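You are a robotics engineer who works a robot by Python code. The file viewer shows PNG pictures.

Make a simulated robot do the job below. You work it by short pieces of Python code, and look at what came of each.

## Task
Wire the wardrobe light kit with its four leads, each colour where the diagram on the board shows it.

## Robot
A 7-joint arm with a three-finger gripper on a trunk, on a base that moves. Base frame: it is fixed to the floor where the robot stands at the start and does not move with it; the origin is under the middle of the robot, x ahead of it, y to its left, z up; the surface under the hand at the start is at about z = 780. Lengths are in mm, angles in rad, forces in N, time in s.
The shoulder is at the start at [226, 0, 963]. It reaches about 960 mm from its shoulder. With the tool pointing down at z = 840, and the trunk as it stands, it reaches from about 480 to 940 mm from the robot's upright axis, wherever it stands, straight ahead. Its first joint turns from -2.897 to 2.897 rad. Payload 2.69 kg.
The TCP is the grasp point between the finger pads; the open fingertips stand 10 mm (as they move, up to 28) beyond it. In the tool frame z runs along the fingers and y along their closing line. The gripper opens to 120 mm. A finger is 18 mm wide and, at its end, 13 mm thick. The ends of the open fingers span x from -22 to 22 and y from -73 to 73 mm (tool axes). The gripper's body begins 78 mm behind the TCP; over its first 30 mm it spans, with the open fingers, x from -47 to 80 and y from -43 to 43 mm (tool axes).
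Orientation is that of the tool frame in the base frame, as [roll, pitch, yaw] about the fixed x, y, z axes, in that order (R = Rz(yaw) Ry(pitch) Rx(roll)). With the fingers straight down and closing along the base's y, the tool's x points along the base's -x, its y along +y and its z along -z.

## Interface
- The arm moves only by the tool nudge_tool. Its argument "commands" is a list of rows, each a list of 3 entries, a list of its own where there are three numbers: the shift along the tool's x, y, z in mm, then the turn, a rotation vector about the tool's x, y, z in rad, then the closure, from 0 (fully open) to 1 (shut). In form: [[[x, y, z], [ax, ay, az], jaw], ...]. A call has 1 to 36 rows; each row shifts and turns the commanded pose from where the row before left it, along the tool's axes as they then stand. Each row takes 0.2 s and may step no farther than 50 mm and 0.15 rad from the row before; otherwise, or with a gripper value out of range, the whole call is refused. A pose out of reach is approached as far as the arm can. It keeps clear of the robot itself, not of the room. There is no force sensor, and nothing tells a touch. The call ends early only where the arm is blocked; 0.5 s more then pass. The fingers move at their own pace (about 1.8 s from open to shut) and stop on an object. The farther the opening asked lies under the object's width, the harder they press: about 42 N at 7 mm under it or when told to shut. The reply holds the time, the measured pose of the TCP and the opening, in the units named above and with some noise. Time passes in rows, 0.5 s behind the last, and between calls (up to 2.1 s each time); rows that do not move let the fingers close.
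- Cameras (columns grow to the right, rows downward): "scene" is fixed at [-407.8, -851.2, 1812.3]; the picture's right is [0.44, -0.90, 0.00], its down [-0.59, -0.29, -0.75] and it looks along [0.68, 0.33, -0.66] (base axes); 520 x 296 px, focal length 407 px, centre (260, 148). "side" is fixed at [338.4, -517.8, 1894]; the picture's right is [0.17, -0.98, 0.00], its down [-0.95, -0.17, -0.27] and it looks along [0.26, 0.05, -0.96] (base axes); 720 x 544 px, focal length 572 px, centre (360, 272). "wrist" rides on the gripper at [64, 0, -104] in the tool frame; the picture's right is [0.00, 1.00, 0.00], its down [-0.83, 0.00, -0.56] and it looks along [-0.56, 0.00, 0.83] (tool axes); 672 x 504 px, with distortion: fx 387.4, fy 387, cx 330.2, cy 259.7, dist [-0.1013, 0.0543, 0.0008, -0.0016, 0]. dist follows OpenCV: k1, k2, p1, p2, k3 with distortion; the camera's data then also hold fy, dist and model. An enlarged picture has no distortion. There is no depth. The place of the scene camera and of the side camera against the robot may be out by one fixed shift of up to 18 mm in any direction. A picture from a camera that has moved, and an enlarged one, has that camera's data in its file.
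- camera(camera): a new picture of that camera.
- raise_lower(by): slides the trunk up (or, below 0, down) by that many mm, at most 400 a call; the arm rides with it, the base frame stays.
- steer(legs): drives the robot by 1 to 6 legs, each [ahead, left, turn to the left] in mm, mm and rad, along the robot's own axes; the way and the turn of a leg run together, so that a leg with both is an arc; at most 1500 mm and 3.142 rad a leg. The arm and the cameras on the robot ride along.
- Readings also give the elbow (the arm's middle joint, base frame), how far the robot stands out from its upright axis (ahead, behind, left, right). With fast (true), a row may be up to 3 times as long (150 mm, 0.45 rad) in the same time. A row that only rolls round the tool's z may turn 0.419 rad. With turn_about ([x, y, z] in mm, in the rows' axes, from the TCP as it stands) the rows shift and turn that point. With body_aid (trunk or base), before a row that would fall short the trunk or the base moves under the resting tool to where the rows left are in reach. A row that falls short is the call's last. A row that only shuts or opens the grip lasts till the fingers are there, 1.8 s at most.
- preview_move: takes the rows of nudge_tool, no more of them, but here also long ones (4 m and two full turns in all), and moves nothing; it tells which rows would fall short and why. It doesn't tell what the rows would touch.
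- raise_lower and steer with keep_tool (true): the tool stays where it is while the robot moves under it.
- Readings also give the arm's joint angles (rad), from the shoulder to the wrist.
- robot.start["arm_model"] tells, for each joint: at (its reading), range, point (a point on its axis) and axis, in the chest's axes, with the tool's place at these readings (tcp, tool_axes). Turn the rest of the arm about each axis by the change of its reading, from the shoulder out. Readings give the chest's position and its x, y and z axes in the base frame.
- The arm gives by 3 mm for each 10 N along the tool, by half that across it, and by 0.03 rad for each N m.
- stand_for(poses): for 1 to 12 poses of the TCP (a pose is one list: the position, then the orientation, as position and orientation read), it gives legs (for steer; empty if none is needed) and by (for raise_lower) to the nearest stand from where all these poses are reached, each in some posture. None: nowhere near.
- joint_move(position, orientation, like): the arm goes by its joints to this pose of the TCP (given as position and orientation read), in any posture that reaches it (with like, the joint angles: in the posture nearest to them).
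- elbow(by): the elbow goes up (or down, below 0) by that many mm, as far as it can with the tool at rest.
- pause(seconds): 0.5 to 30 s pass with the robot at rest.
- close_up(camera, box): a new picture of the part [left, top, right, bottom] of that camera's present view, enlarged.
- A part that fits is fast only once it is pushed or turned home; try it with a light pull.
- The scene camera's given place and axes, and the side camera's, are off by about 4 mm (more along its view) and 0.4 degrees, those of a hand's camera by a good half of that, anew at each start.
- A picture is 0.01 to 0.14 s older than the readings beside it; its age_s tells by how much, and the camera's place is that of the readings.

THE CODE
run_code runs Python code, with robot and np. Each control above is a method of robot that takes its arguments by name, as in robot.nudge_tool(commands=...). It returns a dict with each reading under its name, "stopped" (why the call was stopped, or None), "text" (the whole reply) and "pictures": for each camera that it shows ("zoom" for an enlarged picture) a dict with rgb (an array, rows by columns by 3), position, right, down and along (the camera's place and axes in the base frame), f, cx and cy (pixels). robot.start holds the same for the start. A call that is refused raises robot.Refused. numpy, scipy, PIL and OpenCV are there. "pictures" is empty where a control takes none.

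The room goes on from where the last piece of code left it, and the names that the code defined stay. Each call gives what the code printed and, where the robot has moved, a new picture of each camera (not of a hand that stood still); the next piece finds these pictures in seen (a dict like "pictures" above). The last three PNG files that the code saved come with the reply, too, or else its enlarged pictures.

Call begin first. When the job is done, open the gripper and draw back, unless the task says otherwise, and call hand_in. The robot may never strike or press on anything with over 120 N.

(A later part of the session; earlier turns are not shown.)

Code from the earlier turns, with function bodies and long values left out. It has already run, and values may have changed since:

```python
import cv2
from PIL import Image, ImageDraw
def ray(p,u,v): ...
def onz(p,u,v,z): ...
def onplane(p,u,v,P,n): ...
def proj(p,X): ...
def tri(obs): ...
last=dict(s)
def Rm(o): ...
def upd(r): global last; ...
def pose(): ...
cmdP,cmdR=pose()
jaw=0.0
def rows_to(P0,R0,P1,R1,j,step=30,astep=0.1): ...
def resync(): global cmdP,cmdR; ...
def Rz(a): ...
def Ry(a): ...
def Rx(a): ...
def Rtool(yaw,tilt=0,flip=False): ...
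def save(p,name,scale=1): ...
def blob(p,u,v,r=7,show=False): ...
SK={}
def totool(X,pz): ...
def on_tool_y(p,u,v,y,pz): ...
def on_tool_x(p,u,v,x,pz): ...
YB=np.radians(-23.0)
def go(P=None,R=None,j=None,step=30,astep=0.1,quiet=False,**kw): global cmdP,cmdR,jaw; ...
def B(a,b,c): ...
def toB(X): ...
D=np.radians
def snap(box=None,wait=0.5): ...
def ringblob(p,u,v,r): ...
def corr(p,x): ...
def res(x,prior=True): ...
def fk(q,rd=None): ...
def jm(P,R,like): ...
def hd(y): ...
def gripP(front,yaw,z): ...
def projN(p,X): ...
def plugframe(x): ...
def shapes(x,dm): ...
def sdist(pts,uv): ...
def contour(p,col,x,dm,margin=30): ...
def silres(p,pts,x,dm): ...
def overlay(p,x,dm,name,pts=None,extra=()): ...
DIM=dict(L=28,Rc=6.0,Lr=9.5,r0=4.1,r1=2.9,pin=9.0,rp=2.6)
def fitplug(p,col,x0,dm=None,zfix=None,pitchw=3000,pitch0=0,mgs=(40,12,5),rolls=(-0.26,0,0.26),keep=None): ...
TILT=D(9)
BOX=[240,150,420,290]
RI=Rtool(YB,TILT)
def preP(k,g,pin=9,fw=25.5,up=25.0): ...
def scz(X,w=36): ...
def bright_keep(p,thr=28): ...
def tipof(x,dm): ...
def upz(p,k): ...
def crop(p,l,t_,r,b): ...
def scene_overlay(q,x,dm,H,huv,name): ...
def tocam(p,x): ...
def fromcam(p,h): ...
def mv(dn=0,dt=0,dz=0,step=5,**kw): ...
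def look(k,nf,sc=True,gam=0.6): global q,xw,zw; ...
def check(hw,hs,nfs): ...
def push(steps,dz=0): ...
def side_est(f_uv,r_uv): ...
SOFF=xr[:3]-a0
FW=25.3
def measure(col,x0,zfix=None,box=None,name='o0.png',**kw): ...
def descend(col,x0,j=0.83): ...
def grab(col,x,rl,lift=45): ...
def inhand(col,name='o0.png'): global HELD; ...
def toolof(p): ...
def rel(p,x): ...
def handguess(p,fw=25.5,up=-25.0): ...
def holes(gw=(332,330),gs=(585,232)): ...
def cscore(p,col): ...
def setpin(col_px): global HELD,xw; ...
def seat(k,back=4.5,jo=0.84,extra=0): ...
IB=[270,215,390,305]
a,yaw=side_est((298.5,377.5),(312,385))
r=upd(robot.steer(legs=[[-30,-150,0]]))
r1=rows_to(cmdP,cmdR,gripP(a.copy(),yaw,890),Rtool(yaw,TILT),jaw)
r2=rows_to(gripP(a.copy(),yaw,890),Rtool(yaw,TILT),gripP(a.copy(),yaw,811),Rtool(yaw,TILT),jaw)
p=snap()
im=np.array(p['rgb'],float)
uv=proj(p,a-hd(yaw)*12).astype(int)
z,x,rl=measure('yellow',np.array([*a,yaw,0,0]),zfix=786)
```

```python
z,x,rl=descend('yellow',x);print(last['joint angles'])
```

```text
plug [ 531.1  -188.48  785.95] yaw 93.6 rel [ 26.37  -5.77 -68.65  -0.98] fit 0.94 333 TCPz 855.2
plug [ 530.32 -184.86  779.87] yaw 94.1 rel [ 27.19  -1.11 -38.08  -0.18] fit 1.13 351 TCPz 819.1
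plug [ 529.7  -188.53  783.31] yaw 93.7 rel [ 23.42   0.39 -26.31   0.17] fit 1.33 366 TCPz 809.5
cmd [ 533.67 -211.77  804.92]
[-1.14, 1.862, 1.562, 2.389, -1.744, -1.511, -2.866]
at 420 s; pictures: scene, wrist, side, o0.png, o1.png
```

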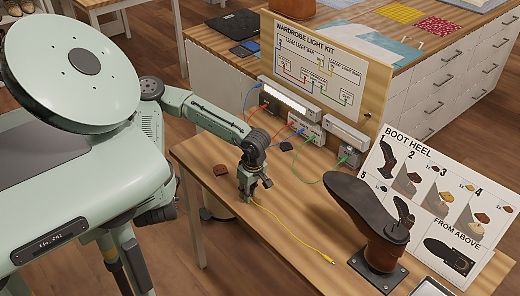

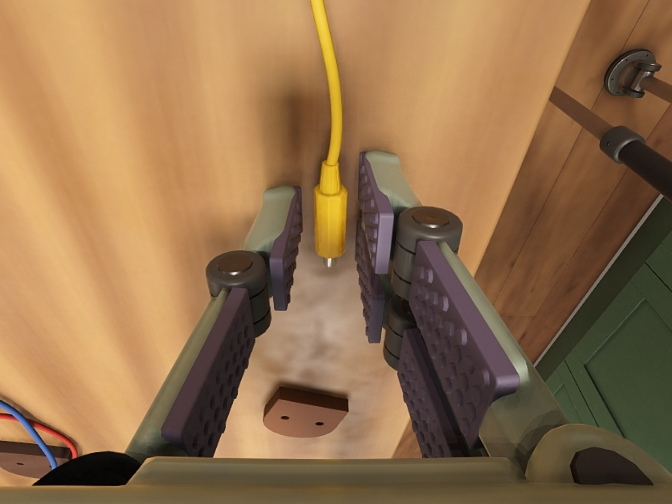

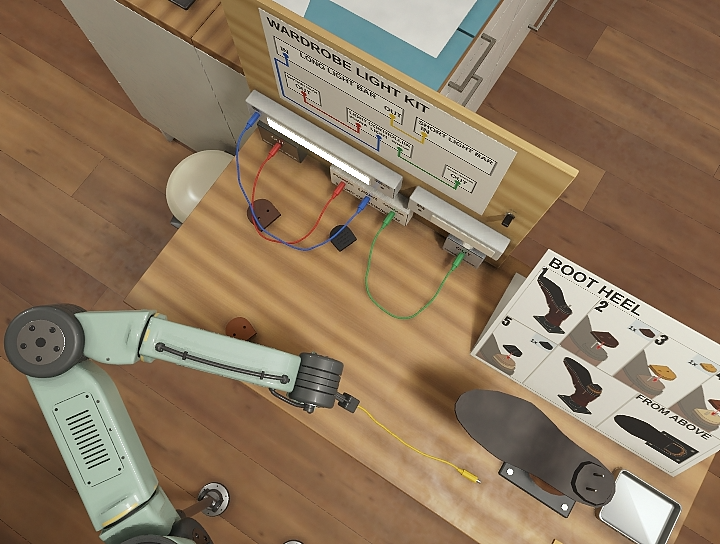

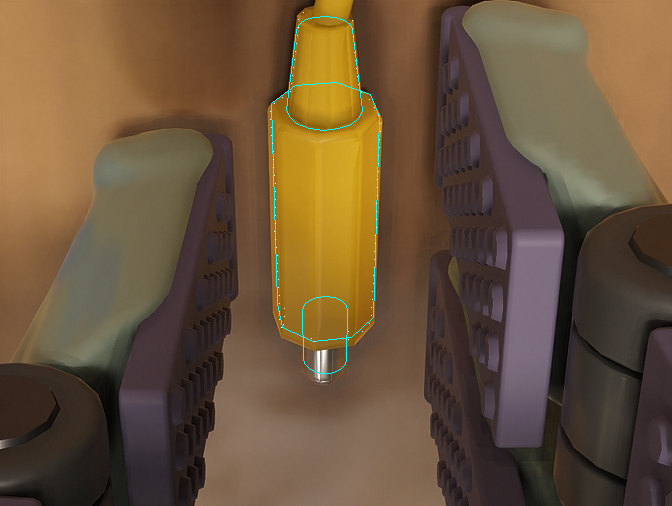

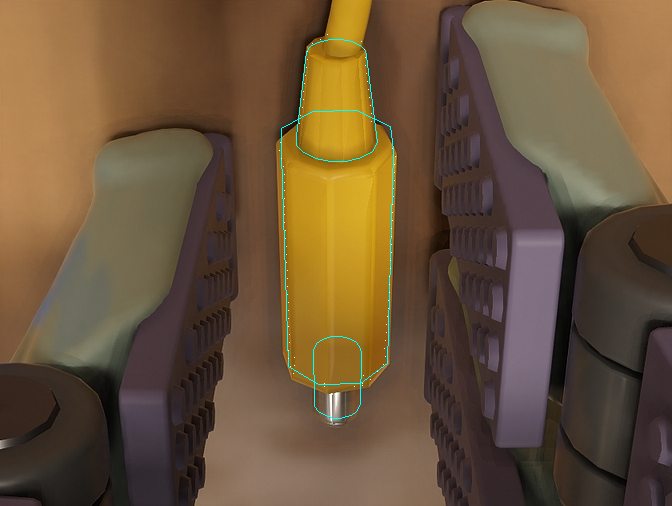

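```python
def cscore(p,col):
    a=cv2.GaussianBlur(np.array(p['rgb'],np.float32),(0,0),0.8);r,g,b=a[...,0],a[...,1],a[...,2];sm=r+g+b+15
    return {'red':(r-g)/sm-0.27,'green':np.minimum((g-r)/sm+0.0,(g-b)/sm-0.12),'blue':np.minimum((b-r)/sm-0.10,(g-r)/sm-0.01),'yellow':(g-b)/sm-0.185}[col]
P=cmdP.copy();P[2]=812.5;go(P,quiet=True);go(cmdP-hd(x[3])*3.2,quiet=True);P=cmdP.copy();P[2]=811;go(P)
z,x,rl=measure('yellow',x,box=BOX,name='o1.png')
```

```text
at [ 408.1 -405.8  810.5] err [ 0.65  0.68 -0.5 ] rot err [ 2.01 -0.09 -1.73] open 20.3
plug [ 530.61 -190.34  786.3 ] yaw 93.7 rel [ 23.71   0.8  -23.48  -0.01] fit 0.76 370 TCPz 810.5
at 422 s; pictures: scene, wrist, side, o1.png
```

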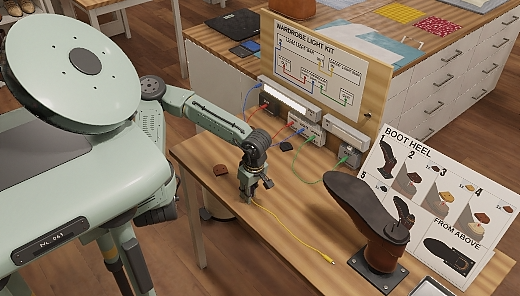

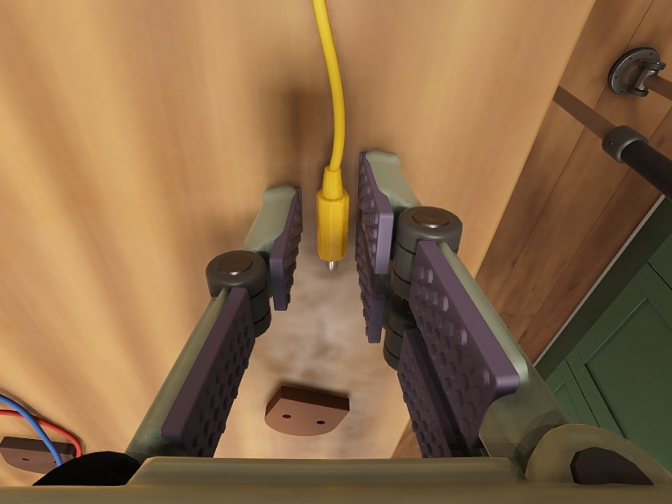

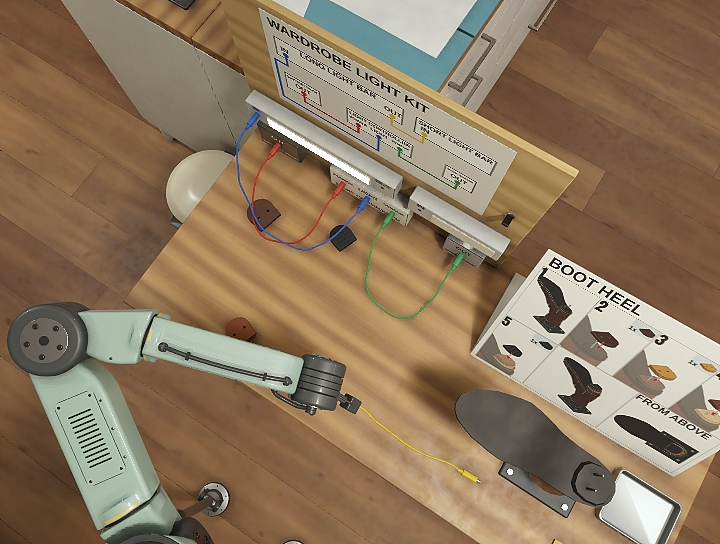

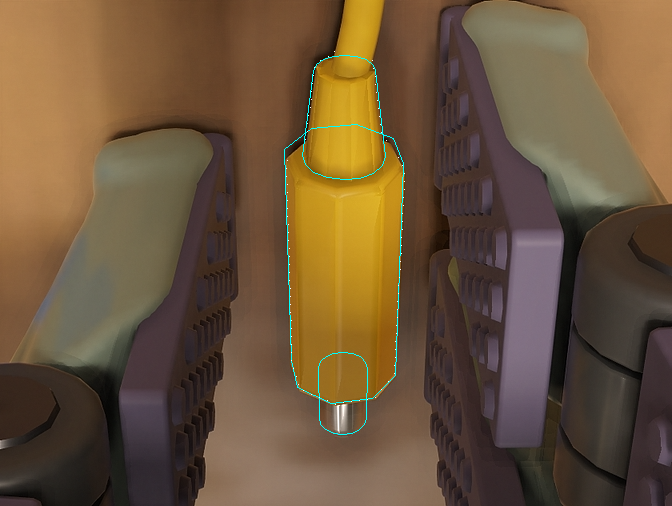

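```python
go(cmdP-hd(x[3])*1.5,quiet=True)
z,x=grab('yellow',x,rl,lift=40)
go(B(590,-100,855),Rtool(YB+D(80),TILT),step=10)
go(B(610,30,860),step=10)
go(B(700,-70,980),Rtool(YB+D(45),TILT),step=12)
go(B(790,-138,965),RI,step=12)
go(preP('longout',16),Rtool(YB+D(0.3),TILT),step=10)
z,x=inhand('yellow','h.png')
look('longout',894)
```

```text
open 11.8
in hand [ 26.32  -0.47 -23.99  -0.37] 1.31 337 open 11.8
at [ 506.2 -321.2  854.7] err [ 2.18  1.38 -0.3 ] rot err [-2.9   1.19 -1.34] open 11.8
at [ 572.3 -211.5  859.5] err [-0.93 -0.77 -0.5 ] rot err [-2.9   1.19 -1.34] open 11.8
at [ 616.5 -338.5  980. ] err [-0.5  -0.55  0.  ] rot err [3.26 1.41 4.18] open 11.8
at [ 673.5 -434.9  965. ] err [0.22 0.81 0.  ] rot err [ 2.78 -0.01 -0.76] open 11.8
at [ 722.8 -455.9  939.3] err [-0.21  0.91 -0.31] rot err [ 1.87  0.38 -6.15] open 11.8
in hand [ 26.75  -0.46 -24.52  -0.14] 1.51 237 open 11.8
TCP [ 843.31 -137.09  939.7 ] cmd [ 844.02 -138.    939.61] tip [ 879.93 -136.61  913.94] yaw,pitch [0.56 0.01] open 11.8
axis meets face at px [329.34 441.67] gap 14.074424311339953
at 442 s; pictures: scene, wrist, side, h.png, o0.png, o1.png
```

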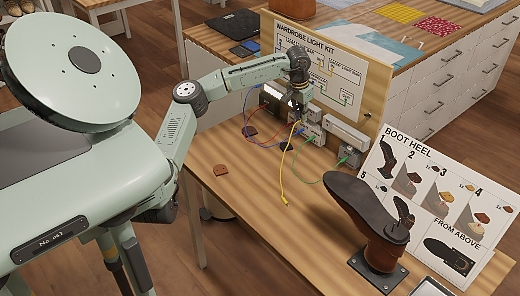

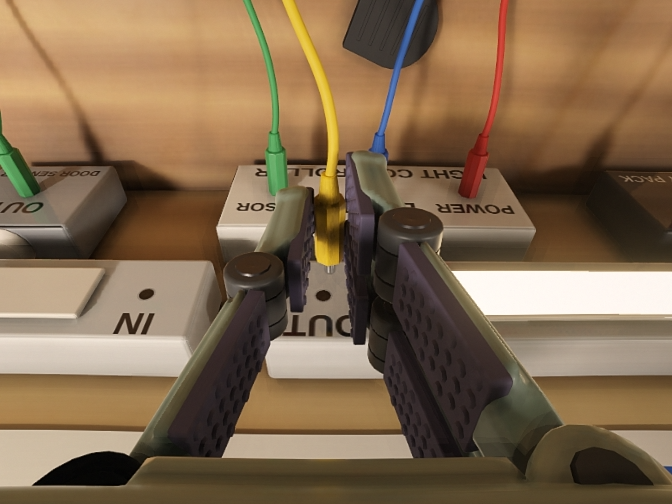

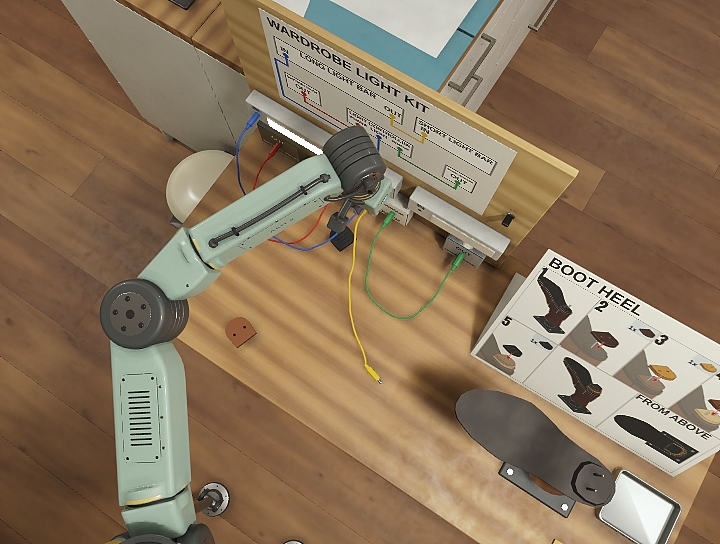

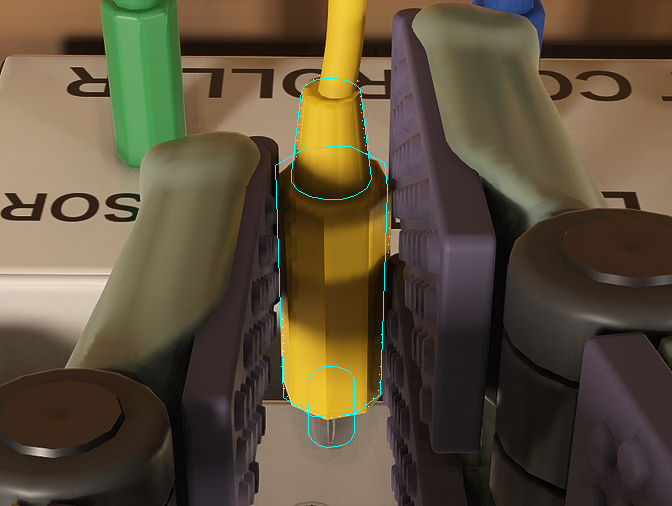

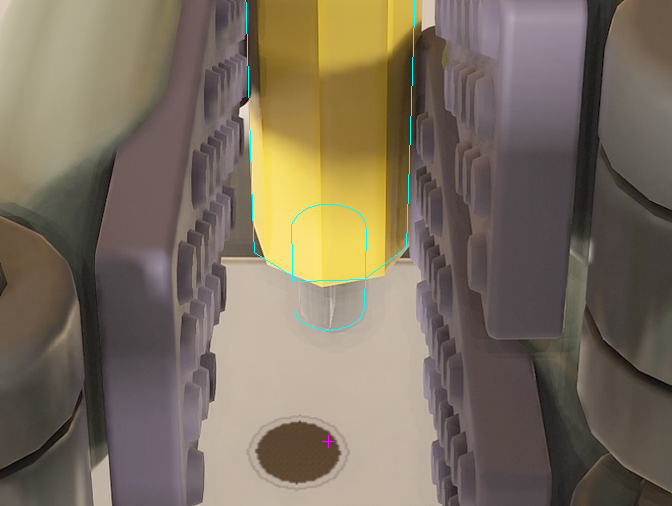

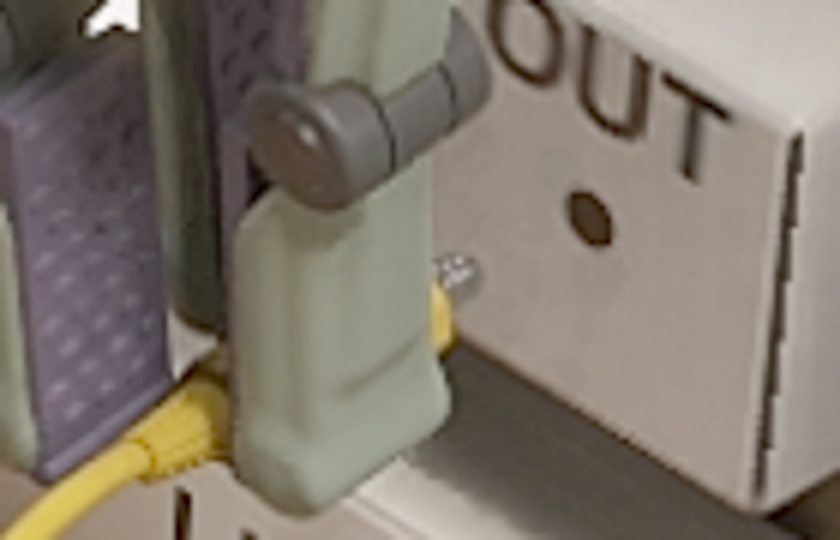

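```python
setpin(333)
hw,hs=holes((299,452),(590,218));check(hw,hs,(894,895.5))
```

```text
[ 26.74  -0.21 -24.53   0.  ]
[298.28 452.43] [   2   14   85   63 3976]
[590.09 219.15] [  15   11   46   56 1899]
894 hole [ 894.   -138.96  915.11] hole-tip [14.08 -2.63  1.18]
895.5 hole [ 895.5  -138.98  913.77] hole-tip [15.58 -2.64 -0.17]
at 442 s; pictures: s0.png, s1.png
```

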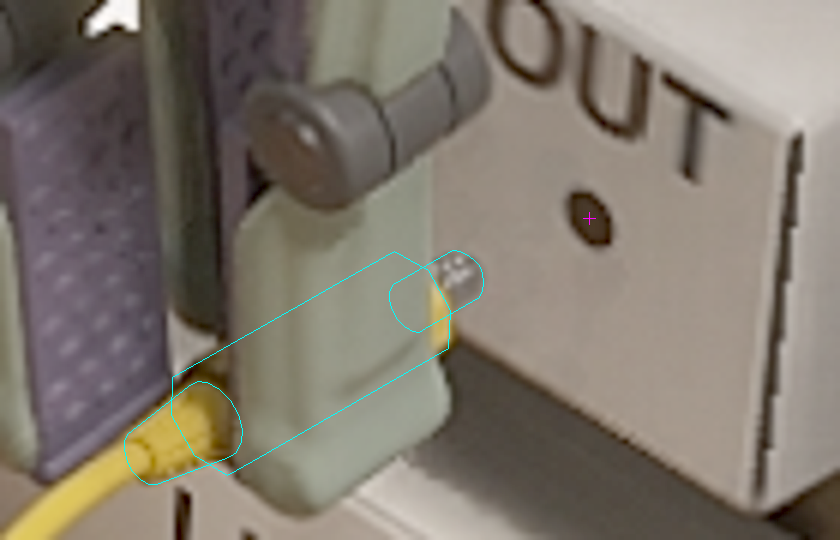

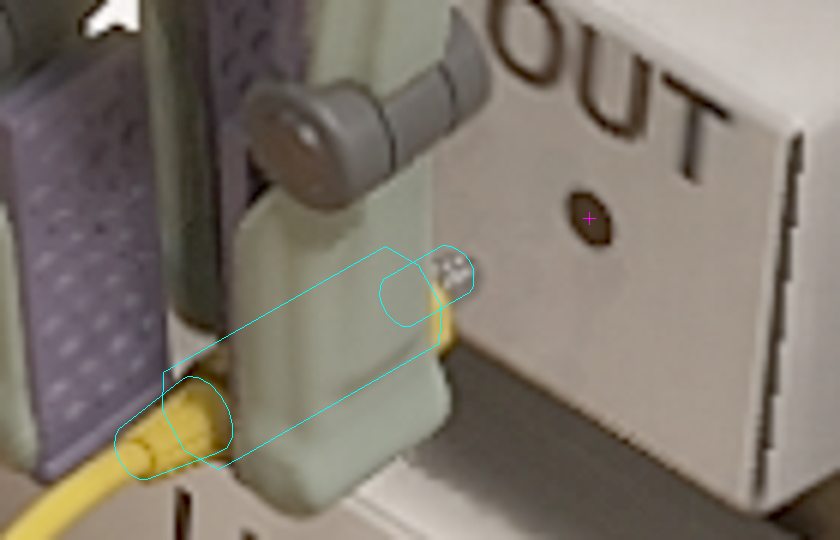

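```python
go(cmdP+B(10,-2.4,1.2),Rz(D(-0.4))@cmdR,step=5,quiet=True)
look('longout',894)
hw,hs=holes((333,360),(590,218));check(hw,hs,(894,))
```

```text
TCP [ 853.84 -139.9   940.9 ] cmd [ 854.02 -140.4   940.81] tip [ 888.5  -138.5   915.43] yaw,pitch [ 0.18 -0.14] open 11.8
axis meets face at px [332.93 367.23] gap 5.50209630117854
[340.66 351.67] [  10    8   80   56 3359]
[591.28 218.92] [  16   12   44   55 1733]
894 hole [ 894.   -137.89  913.7 ] hole-tip [ 5.5   0.61 -1.73]
at 445 s; pictures: scene, wrist, side, o0.png, o1.png, s0.png
```

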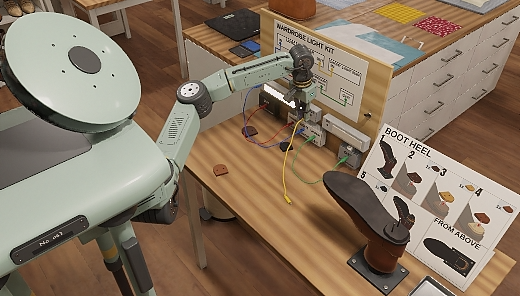

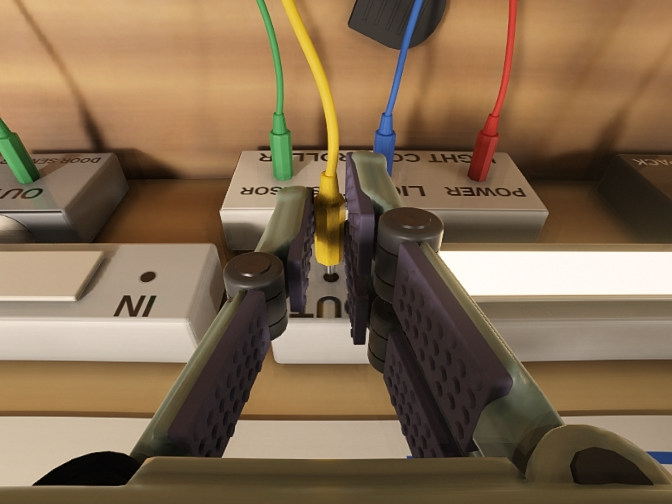

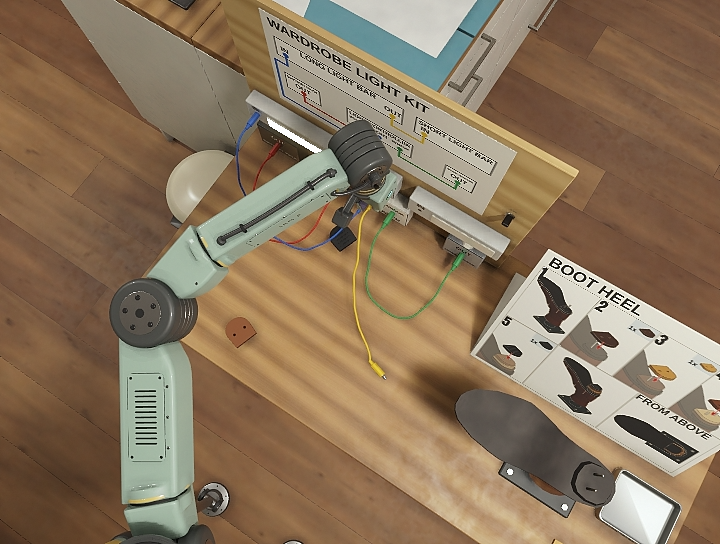

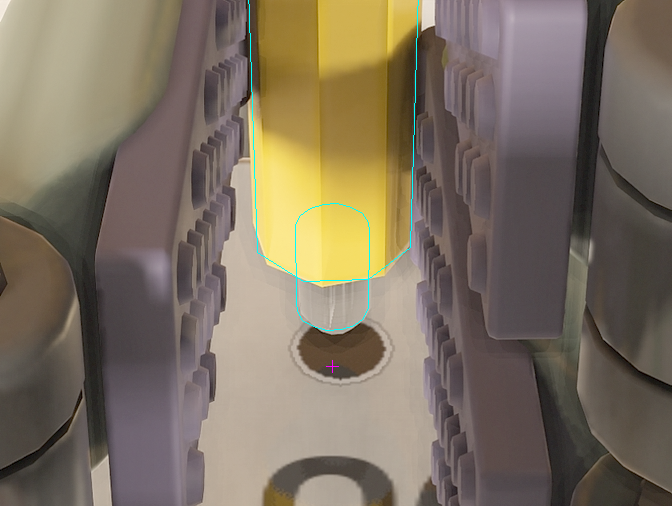

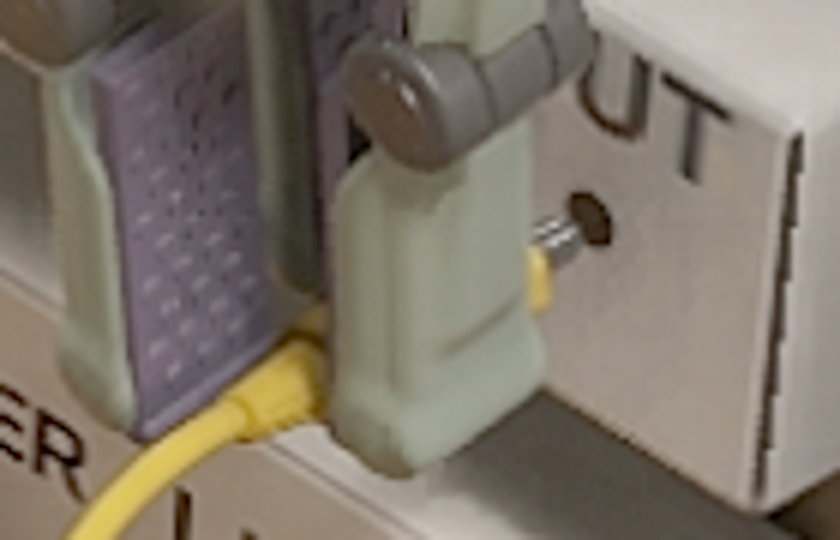

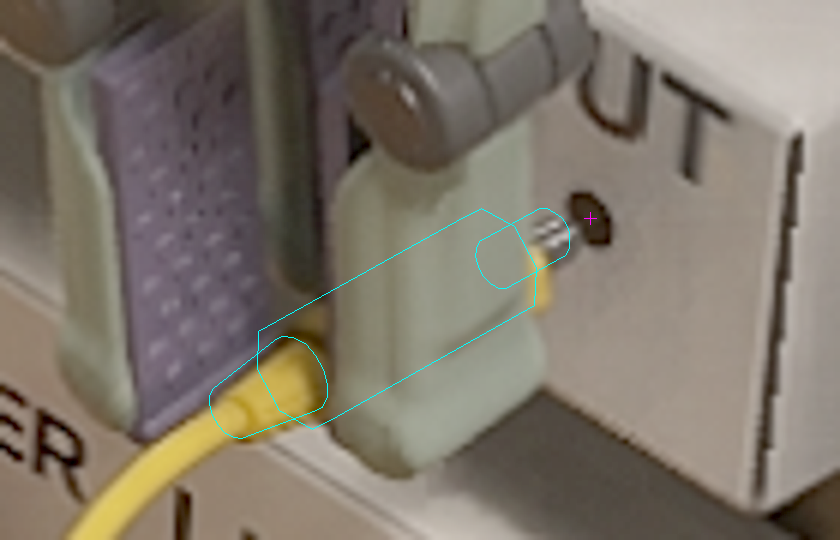

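```python
mv(2.2,0.6,-0.1);mv(3.5,0,0)
look('longout',893,sc=False)
```

```text
TCP [ 858.26 -138.79  940.9 ] cmd [ 859.72 -139.8   940.71] tip [ 893.6  -138.45  915.66] yaw,pitch [ 0.15 -0.28] open 11.8
axis meets face at px [332.98 311.21] gap -0.5989290147506381
at 447 s; pictures: scene, wrist, side, o0.png
```

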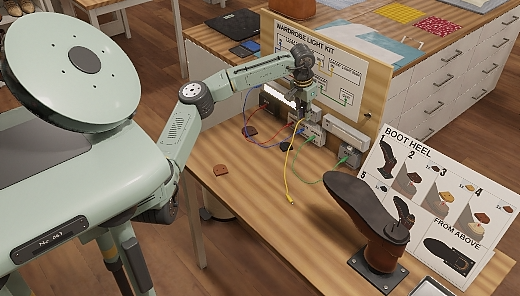

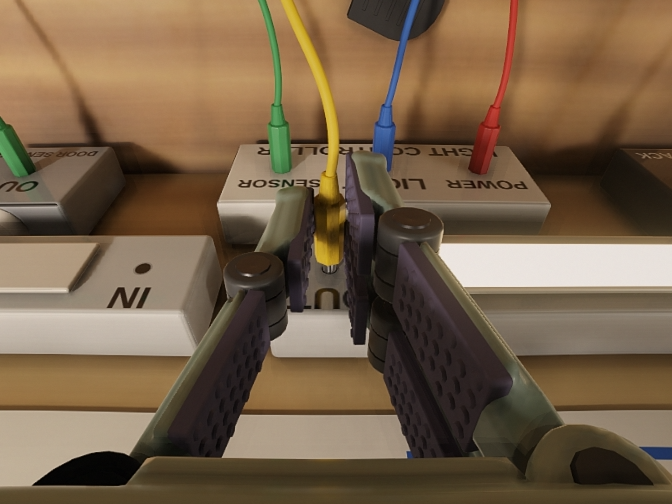

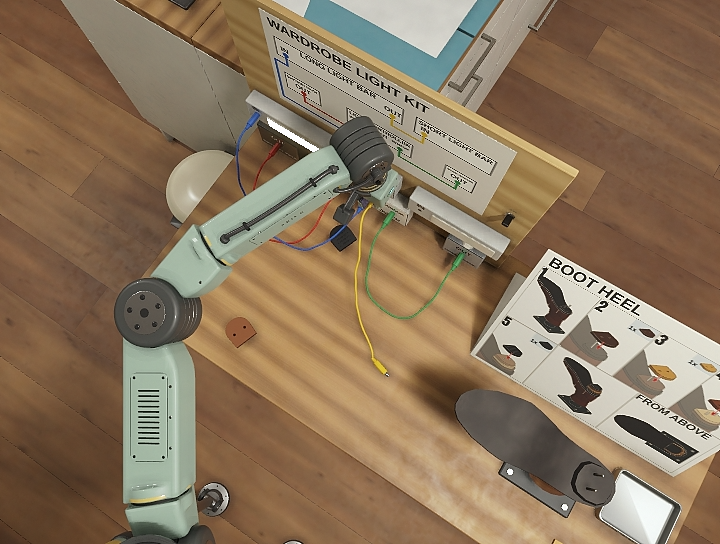

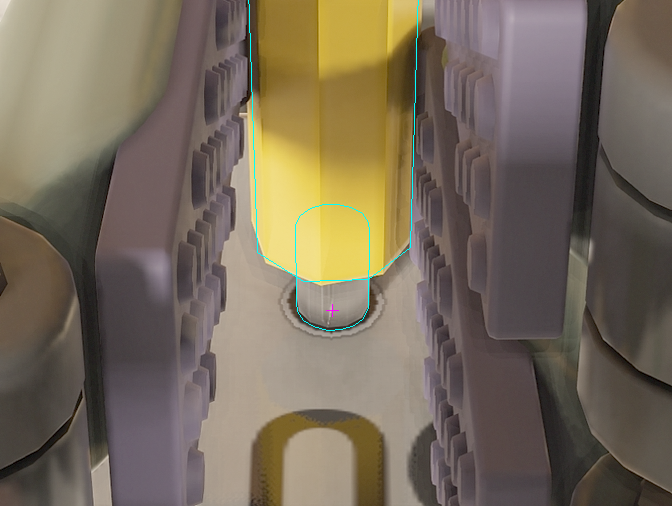

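```python
push([2,2,2,2,2],-0.08);za=snap(IB);save(za,'a.png')
```

```text
cmd [ 861.72 -139.8   940.63] at [ 859.42 -138.72  941.3 ] lag [ 2.3  -1.07 -0.67] rot [-1.56  8.08  0.34] 11.8
cmd [ 863.72 -139.8   940.55] at [ 861.42 -139.07  941.9 ] lag [ 2.3  -0.72 -1.35] rot [-1.56 10.08  0.34] 11.8
cmd [ 865.72 -139.8   940.47] at [ 861.28 -138.48  942.1 ] lag [ 4.44 -1.31 -1.63] rot [-0.56 12.08 -1.51] 11.8
cmd [ 867.72 -139.8   940.39] at [ 864.38 -139.66  942.1 ] lag [ 3.34 -0.14 -1.71] rot [ 0.6  12.08  0.67] 11.8
cmd [ 869.72 -139.8   940.31] at [ 866.21 -139.1   941.8 ] lag [ 3.51 -0.69 -1.49] rot [ 2.57 11.08  1.97] 11.8
at 455 s; pictures: scene, wrist, side, a.png
```

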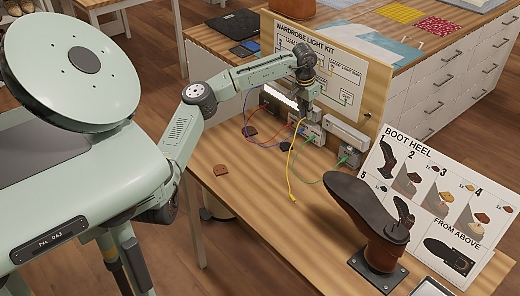

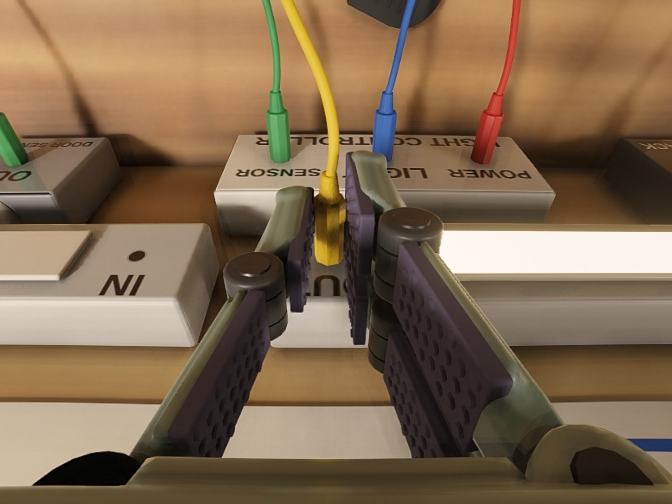

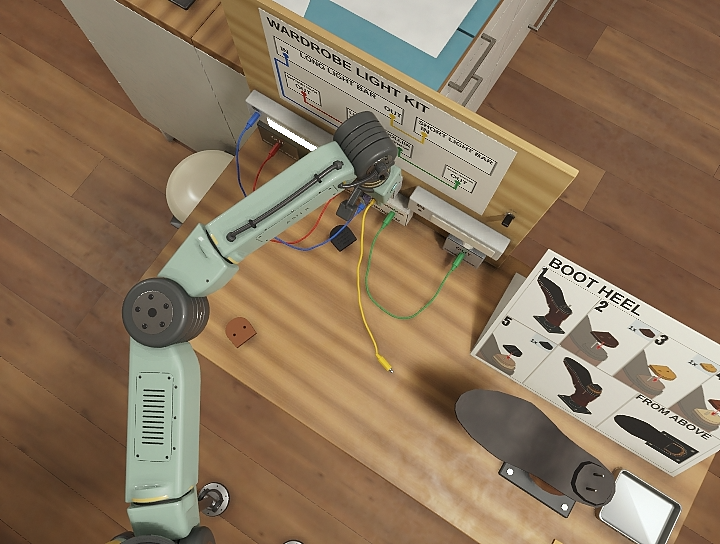

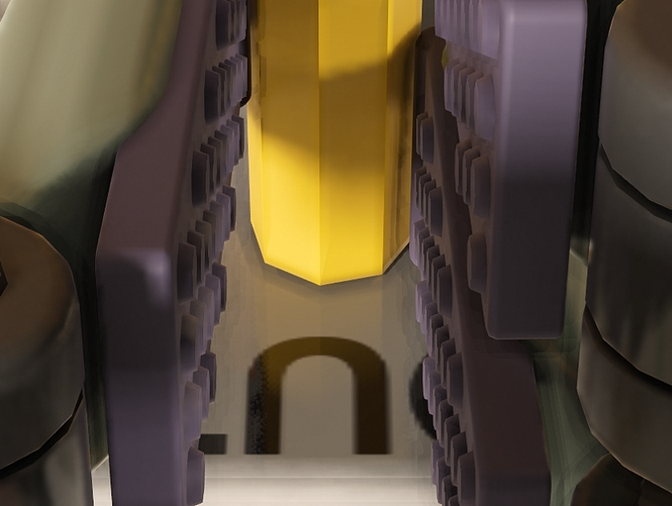

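```python
def seat(k,back=4.5,jo=0.84,extra=0,jr=0.8):
    P=toB(pose()[0]);c=toB(cmdP)
    mv(P[0]-c[0],(P[1]-c[1])*0.5,0);go(j=jo,quiet=True);mv(-back,0,-0.5)
    go(j=0.95,quiet=True);print('regripped',last['opening'])
    push(([extra] if extra else [])+[3,2.5,2],0);a_=snap(IB)
    push([-5,-3.5],0);b_=snap(IB)
    push([4,3.5],0);c_=snap(IB)
    mv(-4.5,0,0);go(j=jr,quiet=True);mv(-25,0,25,step=10)
    p=snap();uv=proj(p,SK[k]);d_=snap([uv[0]-60,uv[1]-60,uv[0]+60,uv[1]+30])
    Image.fromarray(np.hstack([np.array(v['rgb'],np.uint8)[:500,200:470] for v in (a_,b_,c_,d_)])).save('seat.png')
seat('longout',back=4.5,jo=0.865,jr=0.855)
```

```text
regripped 11.9
cmd [ 864.71 -139.45  939.81] at [ 862.14 -139.74  940.2 ] lag [ 2.57  0.3  -0.39] rot [ 2.58 13.08  1.97] 11.9
cmd [ 867.21 -139.45  939.81] at [ 862.72 -139.83  940.5 ] lag [ 4.5   0.38 -0.69] rot [ 2.6  21.08  0.96] 11.9
cmd [ 869.21 -139.45  939.81] at [ 864.   -139.28  939.7 ] lag [ 5.21 -0.17  0.11] rot [ 2.6  21.08  0.96] 11.9
cmd [ 864.21 -139.45  939.81] at [ 863.69 -139.3   939.3 ] lag [ 0.52 -0.15  0.51] rot [2.57 8.08 1.97] 11.9
cmd [ 860.71 -139.45  939.81] at [ 863.12 -139.76  939.1 ] lag [-2.41  0.31  0.71] rot [ 4.53 -7.92  2.31] 11.9
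cmd [ 864.71 -139.45  939.81] at [ 863.44 -139.74  939.6 ] lag [1.27 0.29 0.21] rot [1.58 6.08 0.82] 11.9
cmd [ 868.21 -139.45  939.81] at [ 863.78 -138.5   940.1 ] lag [ 4.43 -0.95 -0.29] rot [ 0.61 17.08  0.67] 11.9
at 470 s; pictures: scene, wrist, side, seat.png
```

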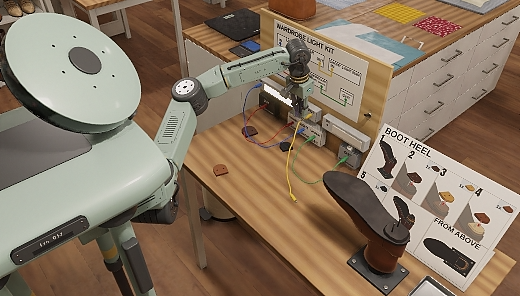

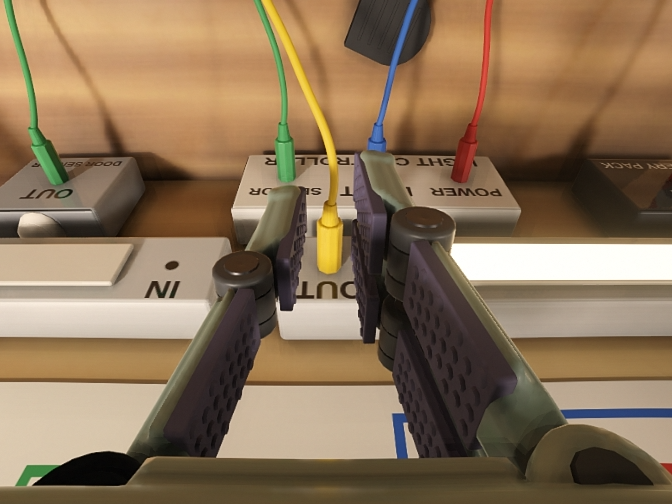

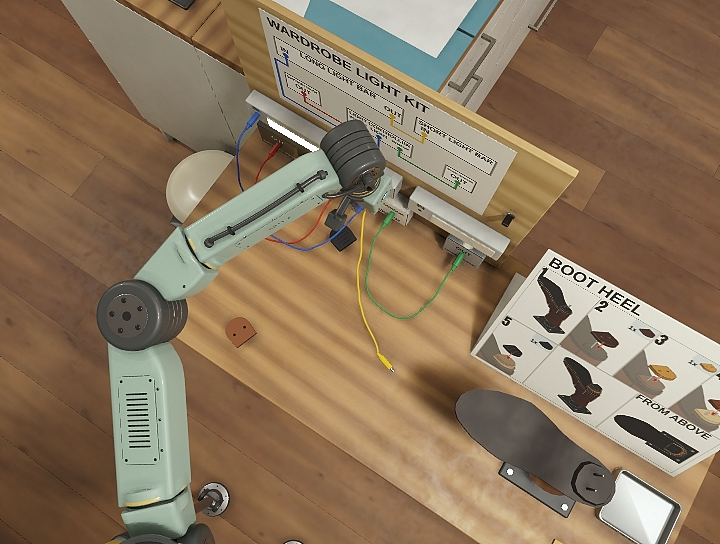

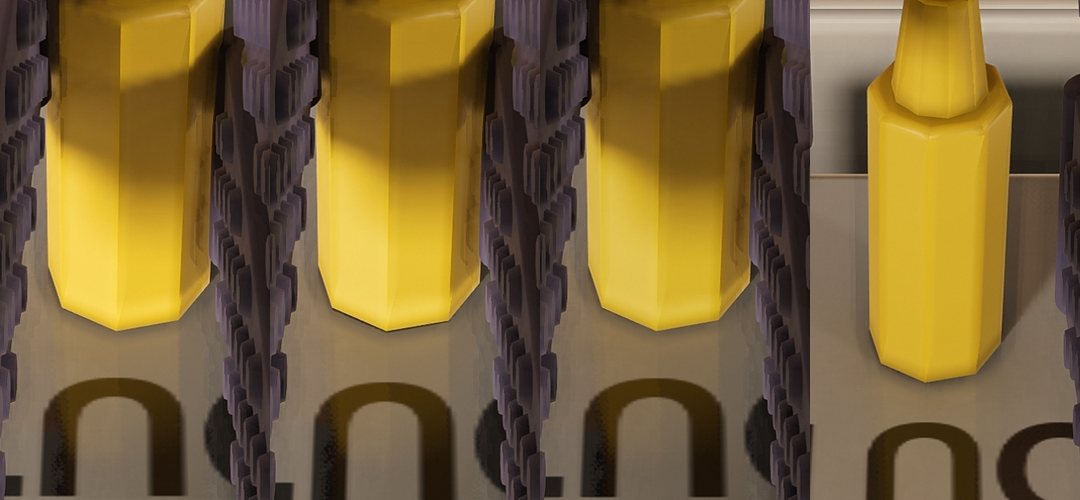

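```python
go(B(760,-170,1010),RI,j=0.72)
upd(robot.pause(seconds=2))
sp=robot.camera(camera='side')['pictures']['side']
z1=robot.close_up(camera='side',box=[330,310,450,400])['pictures']['zoom']
```

```text
at [ 631.5 -452.8 1009.6] err [-1.66  0.64 -0.4 ] rot err [ 3.3  -1.31  0.39] open 33.9
at 473 s; pictures: scene, wrist, side, 857_zoom.png
```

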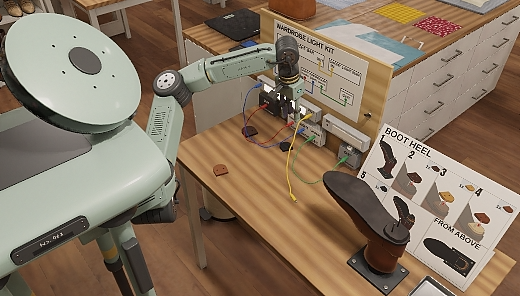

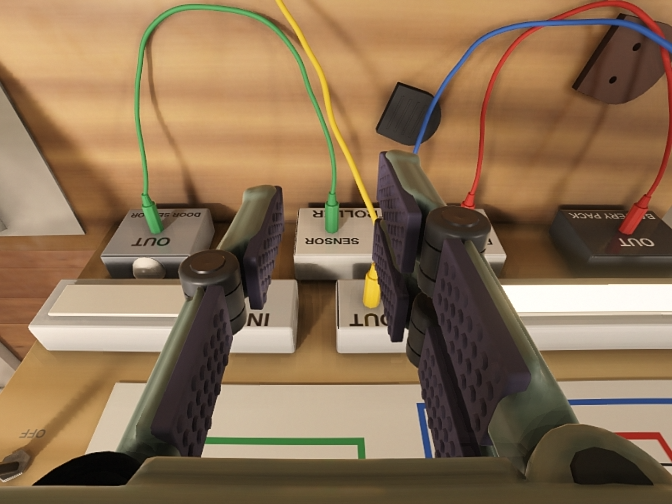

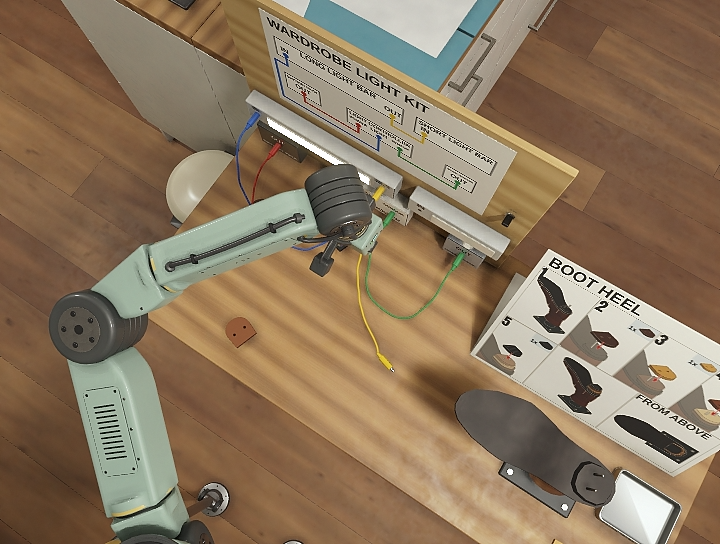

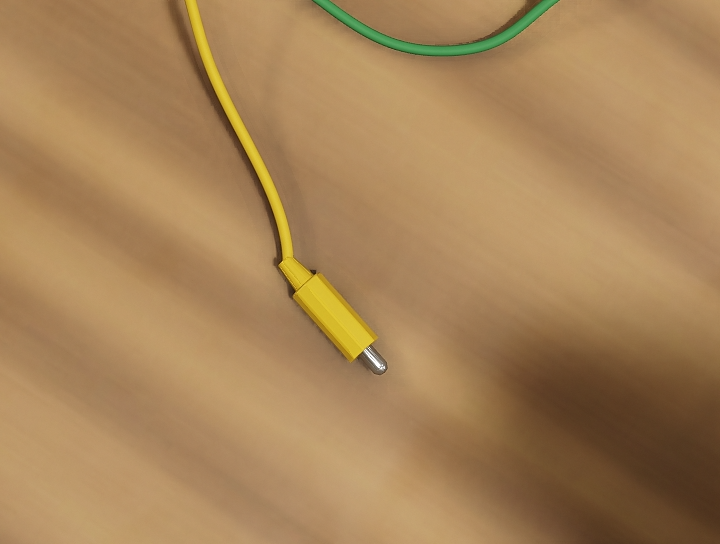

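```python
a=onz(z1,365,348,786)+SOFF;b=onz(z1,305,285,786)+SOFF;yaw=np.arctan2(*(a-b)[1::-1]);print(toB(a),np.degrees(yaw-YB))
go(B(665,-270,960),Rtool(yaw,TILT),j=0.68)
go(gripP(a.copy(),yaw,858),Rtool(yaw,TILT),step=20);print(last['joint angles'])
z,x,rl=measure('yellow',np.array([*a,yaw,0,0]),zfix=786)
go(gripP(x[:3].copy(),x[3],cmdP[2]),Rtool(x[3],TILT),quiet=True)
go(gripP(x[:3].copy(),x[3],822),step=12,quiet=True)
z,x,rl=measure('yellow',x,box=[240,130,420,270],name='o1.png')
```

```text
[ 638.62 -329.09  786.  ] -103.57587777502171
at [ 506.1 -507.9  959.8] err [-0.54  0.47 -0.2 ] rot err [-3.28  0.47  2.82] open 38.0
at [ 474.3 -531.5  859. ] err [-0.04  0.64  1.  ] rot err [-3.28  0.47  4.82] open 38.0
[-0.897, 1.632, 1.388, 1.99, -1.803, -1.587, 0.682]
plug [ 639.47 -324.9   786.05] yaw -105.3 rel [ 20.46   0.49 -71.06  -2.34] fit 0.58 338 TCPz 858.9
plug [ 640.27 -322.14  787.28] yaw -105.4 rel [ 23.05   0.55 -32.76  -0.72] fit 0.55 345 TCPz 822.3
at 482 s; pictures: scene, wrist, side, o0.png, o1.png
```

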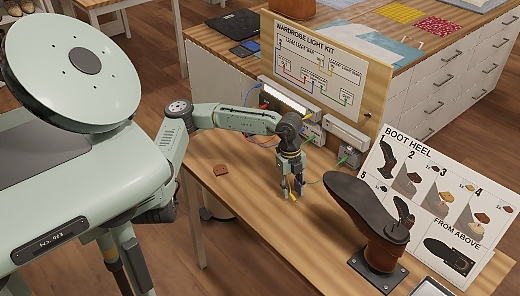

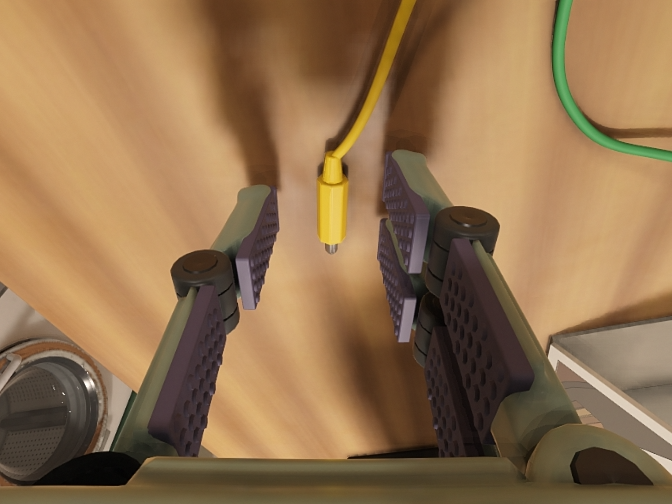

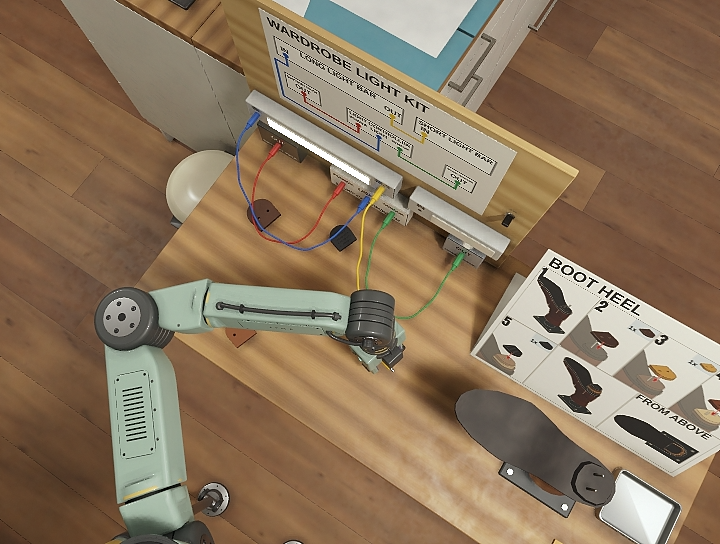

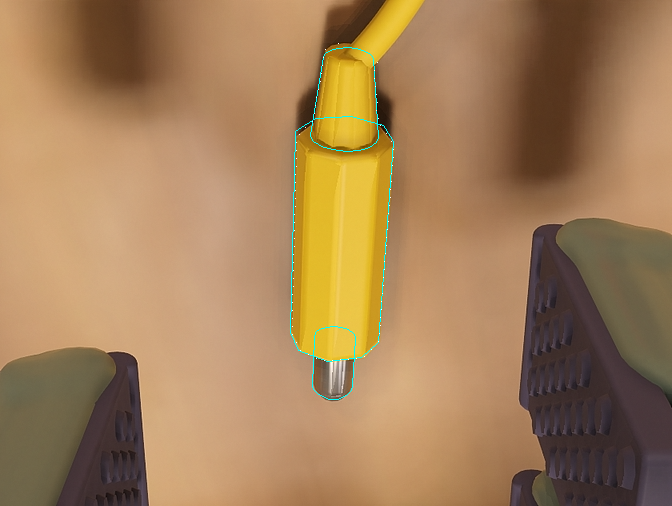

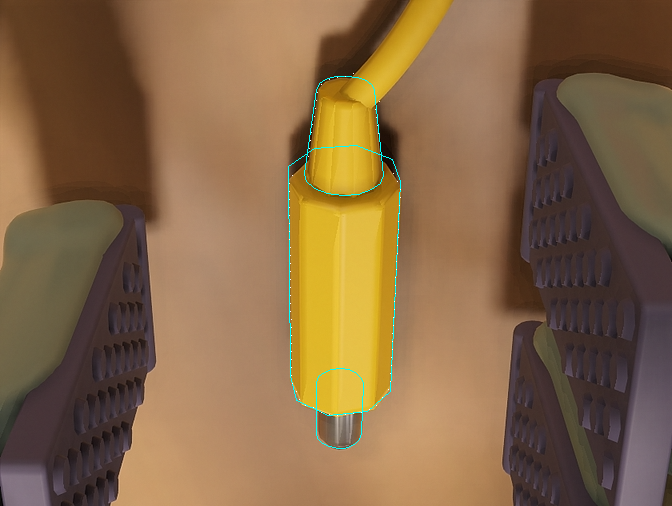

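```python
P=cmdP+hd(x[3])*(rl[0]-FW-0.3)+hd(x[3]+np.pi/2)*rl[1];P[2]=811.5
go(P,Rz(D(rl[3]))@cmdR,step=4,quiet=True)
for j_ in (0.74,0.8): go(j=j_,quiet=True)
z,x,rl=measure('yellow',x,box=BOX,name='o1.png');print(toB(cmdP))
```

```text
plug [ 639.83 -323.48  787.7 ] yaw -105.4 rel [ 26.14   0.63 -22.7    0.35] fit 0.57 346 TCPz 811.4
[ 647.36 -298.19  811.5 ]
at 484 s; pictures: scene, wrist, side, o1.png
```

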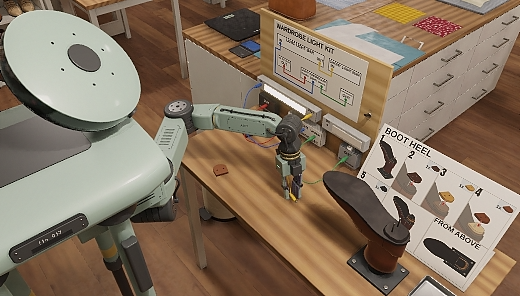

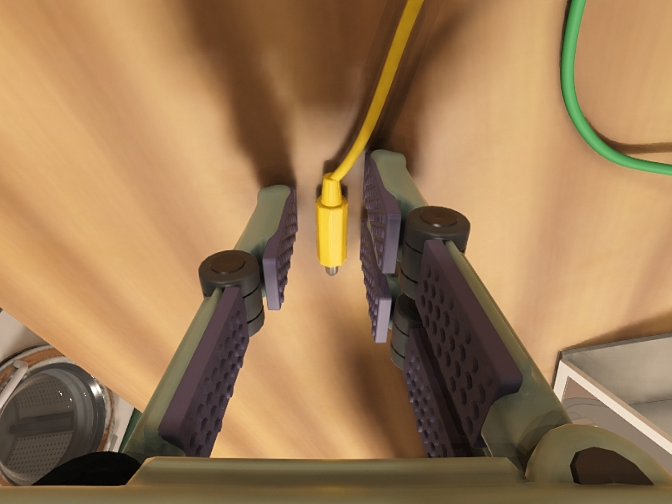

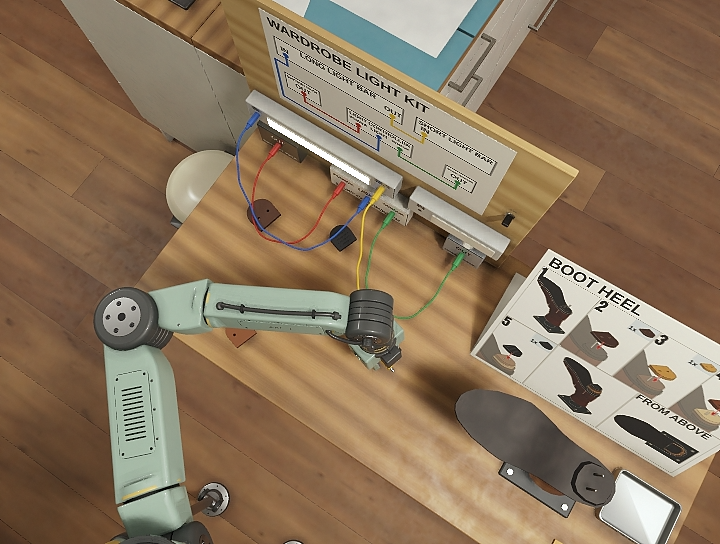

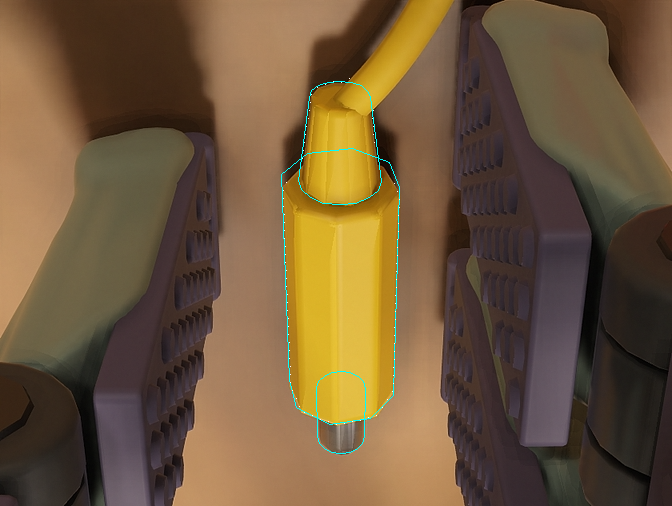

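```python
go(cmdP+hd(x[3])*0.6,quiet=True)
for j_ in (0.85,0.95): go(j=j_,quiet=True)
z,x=inhand('yellow','a.png')
go(cmdP+[0,0,70],step=12,quiet=True)
go(B(700,-260,945),Rtool(YB-D(55),TILT),step=12)
go(B(790,-218,945),RI,step=12)
go(preP('shortin',16),RI,step=10)
z,x=inhand('yellow','h.png')
look('shortin',893.5)
```

```text
in hand [ 25.74  -0.8  -22.47  -1.81] 1.34 298 open 11.5
at [ 543.1 -511.5  944.9] err [ 0.34  1.34 -0.1 ] rot err [ 0.93  0.8  -0.33] open 11.5
at [ 642.7 -507.1  944.4] err [ 0.68  2.25 -0.6 ] rot err [ 1.86 -7.22 -0.44] open 11.5
at [ 692.4 -529.7  938.1] err [ 0.98  0.14 -1.18] rot err [ 3.56  1.83 -0.77] open 11.5
in hand [ 27.06  -1.54 -24.08  -3.08] 1.44 225 open 11.5
TCP [ 844.08 -216.72  938.5 ] cmd [ 843.49 -217.56  939.28] tip [ 879.56 -216.82  913.97] yaw,pitch [-2.93 -0.  ] open 11.5
axis meets face at px [302.5  447.01] gap 13.938210436794407
at 496 s; pictures: scene, wrist, side, h.png, o0.png, o1.png
```

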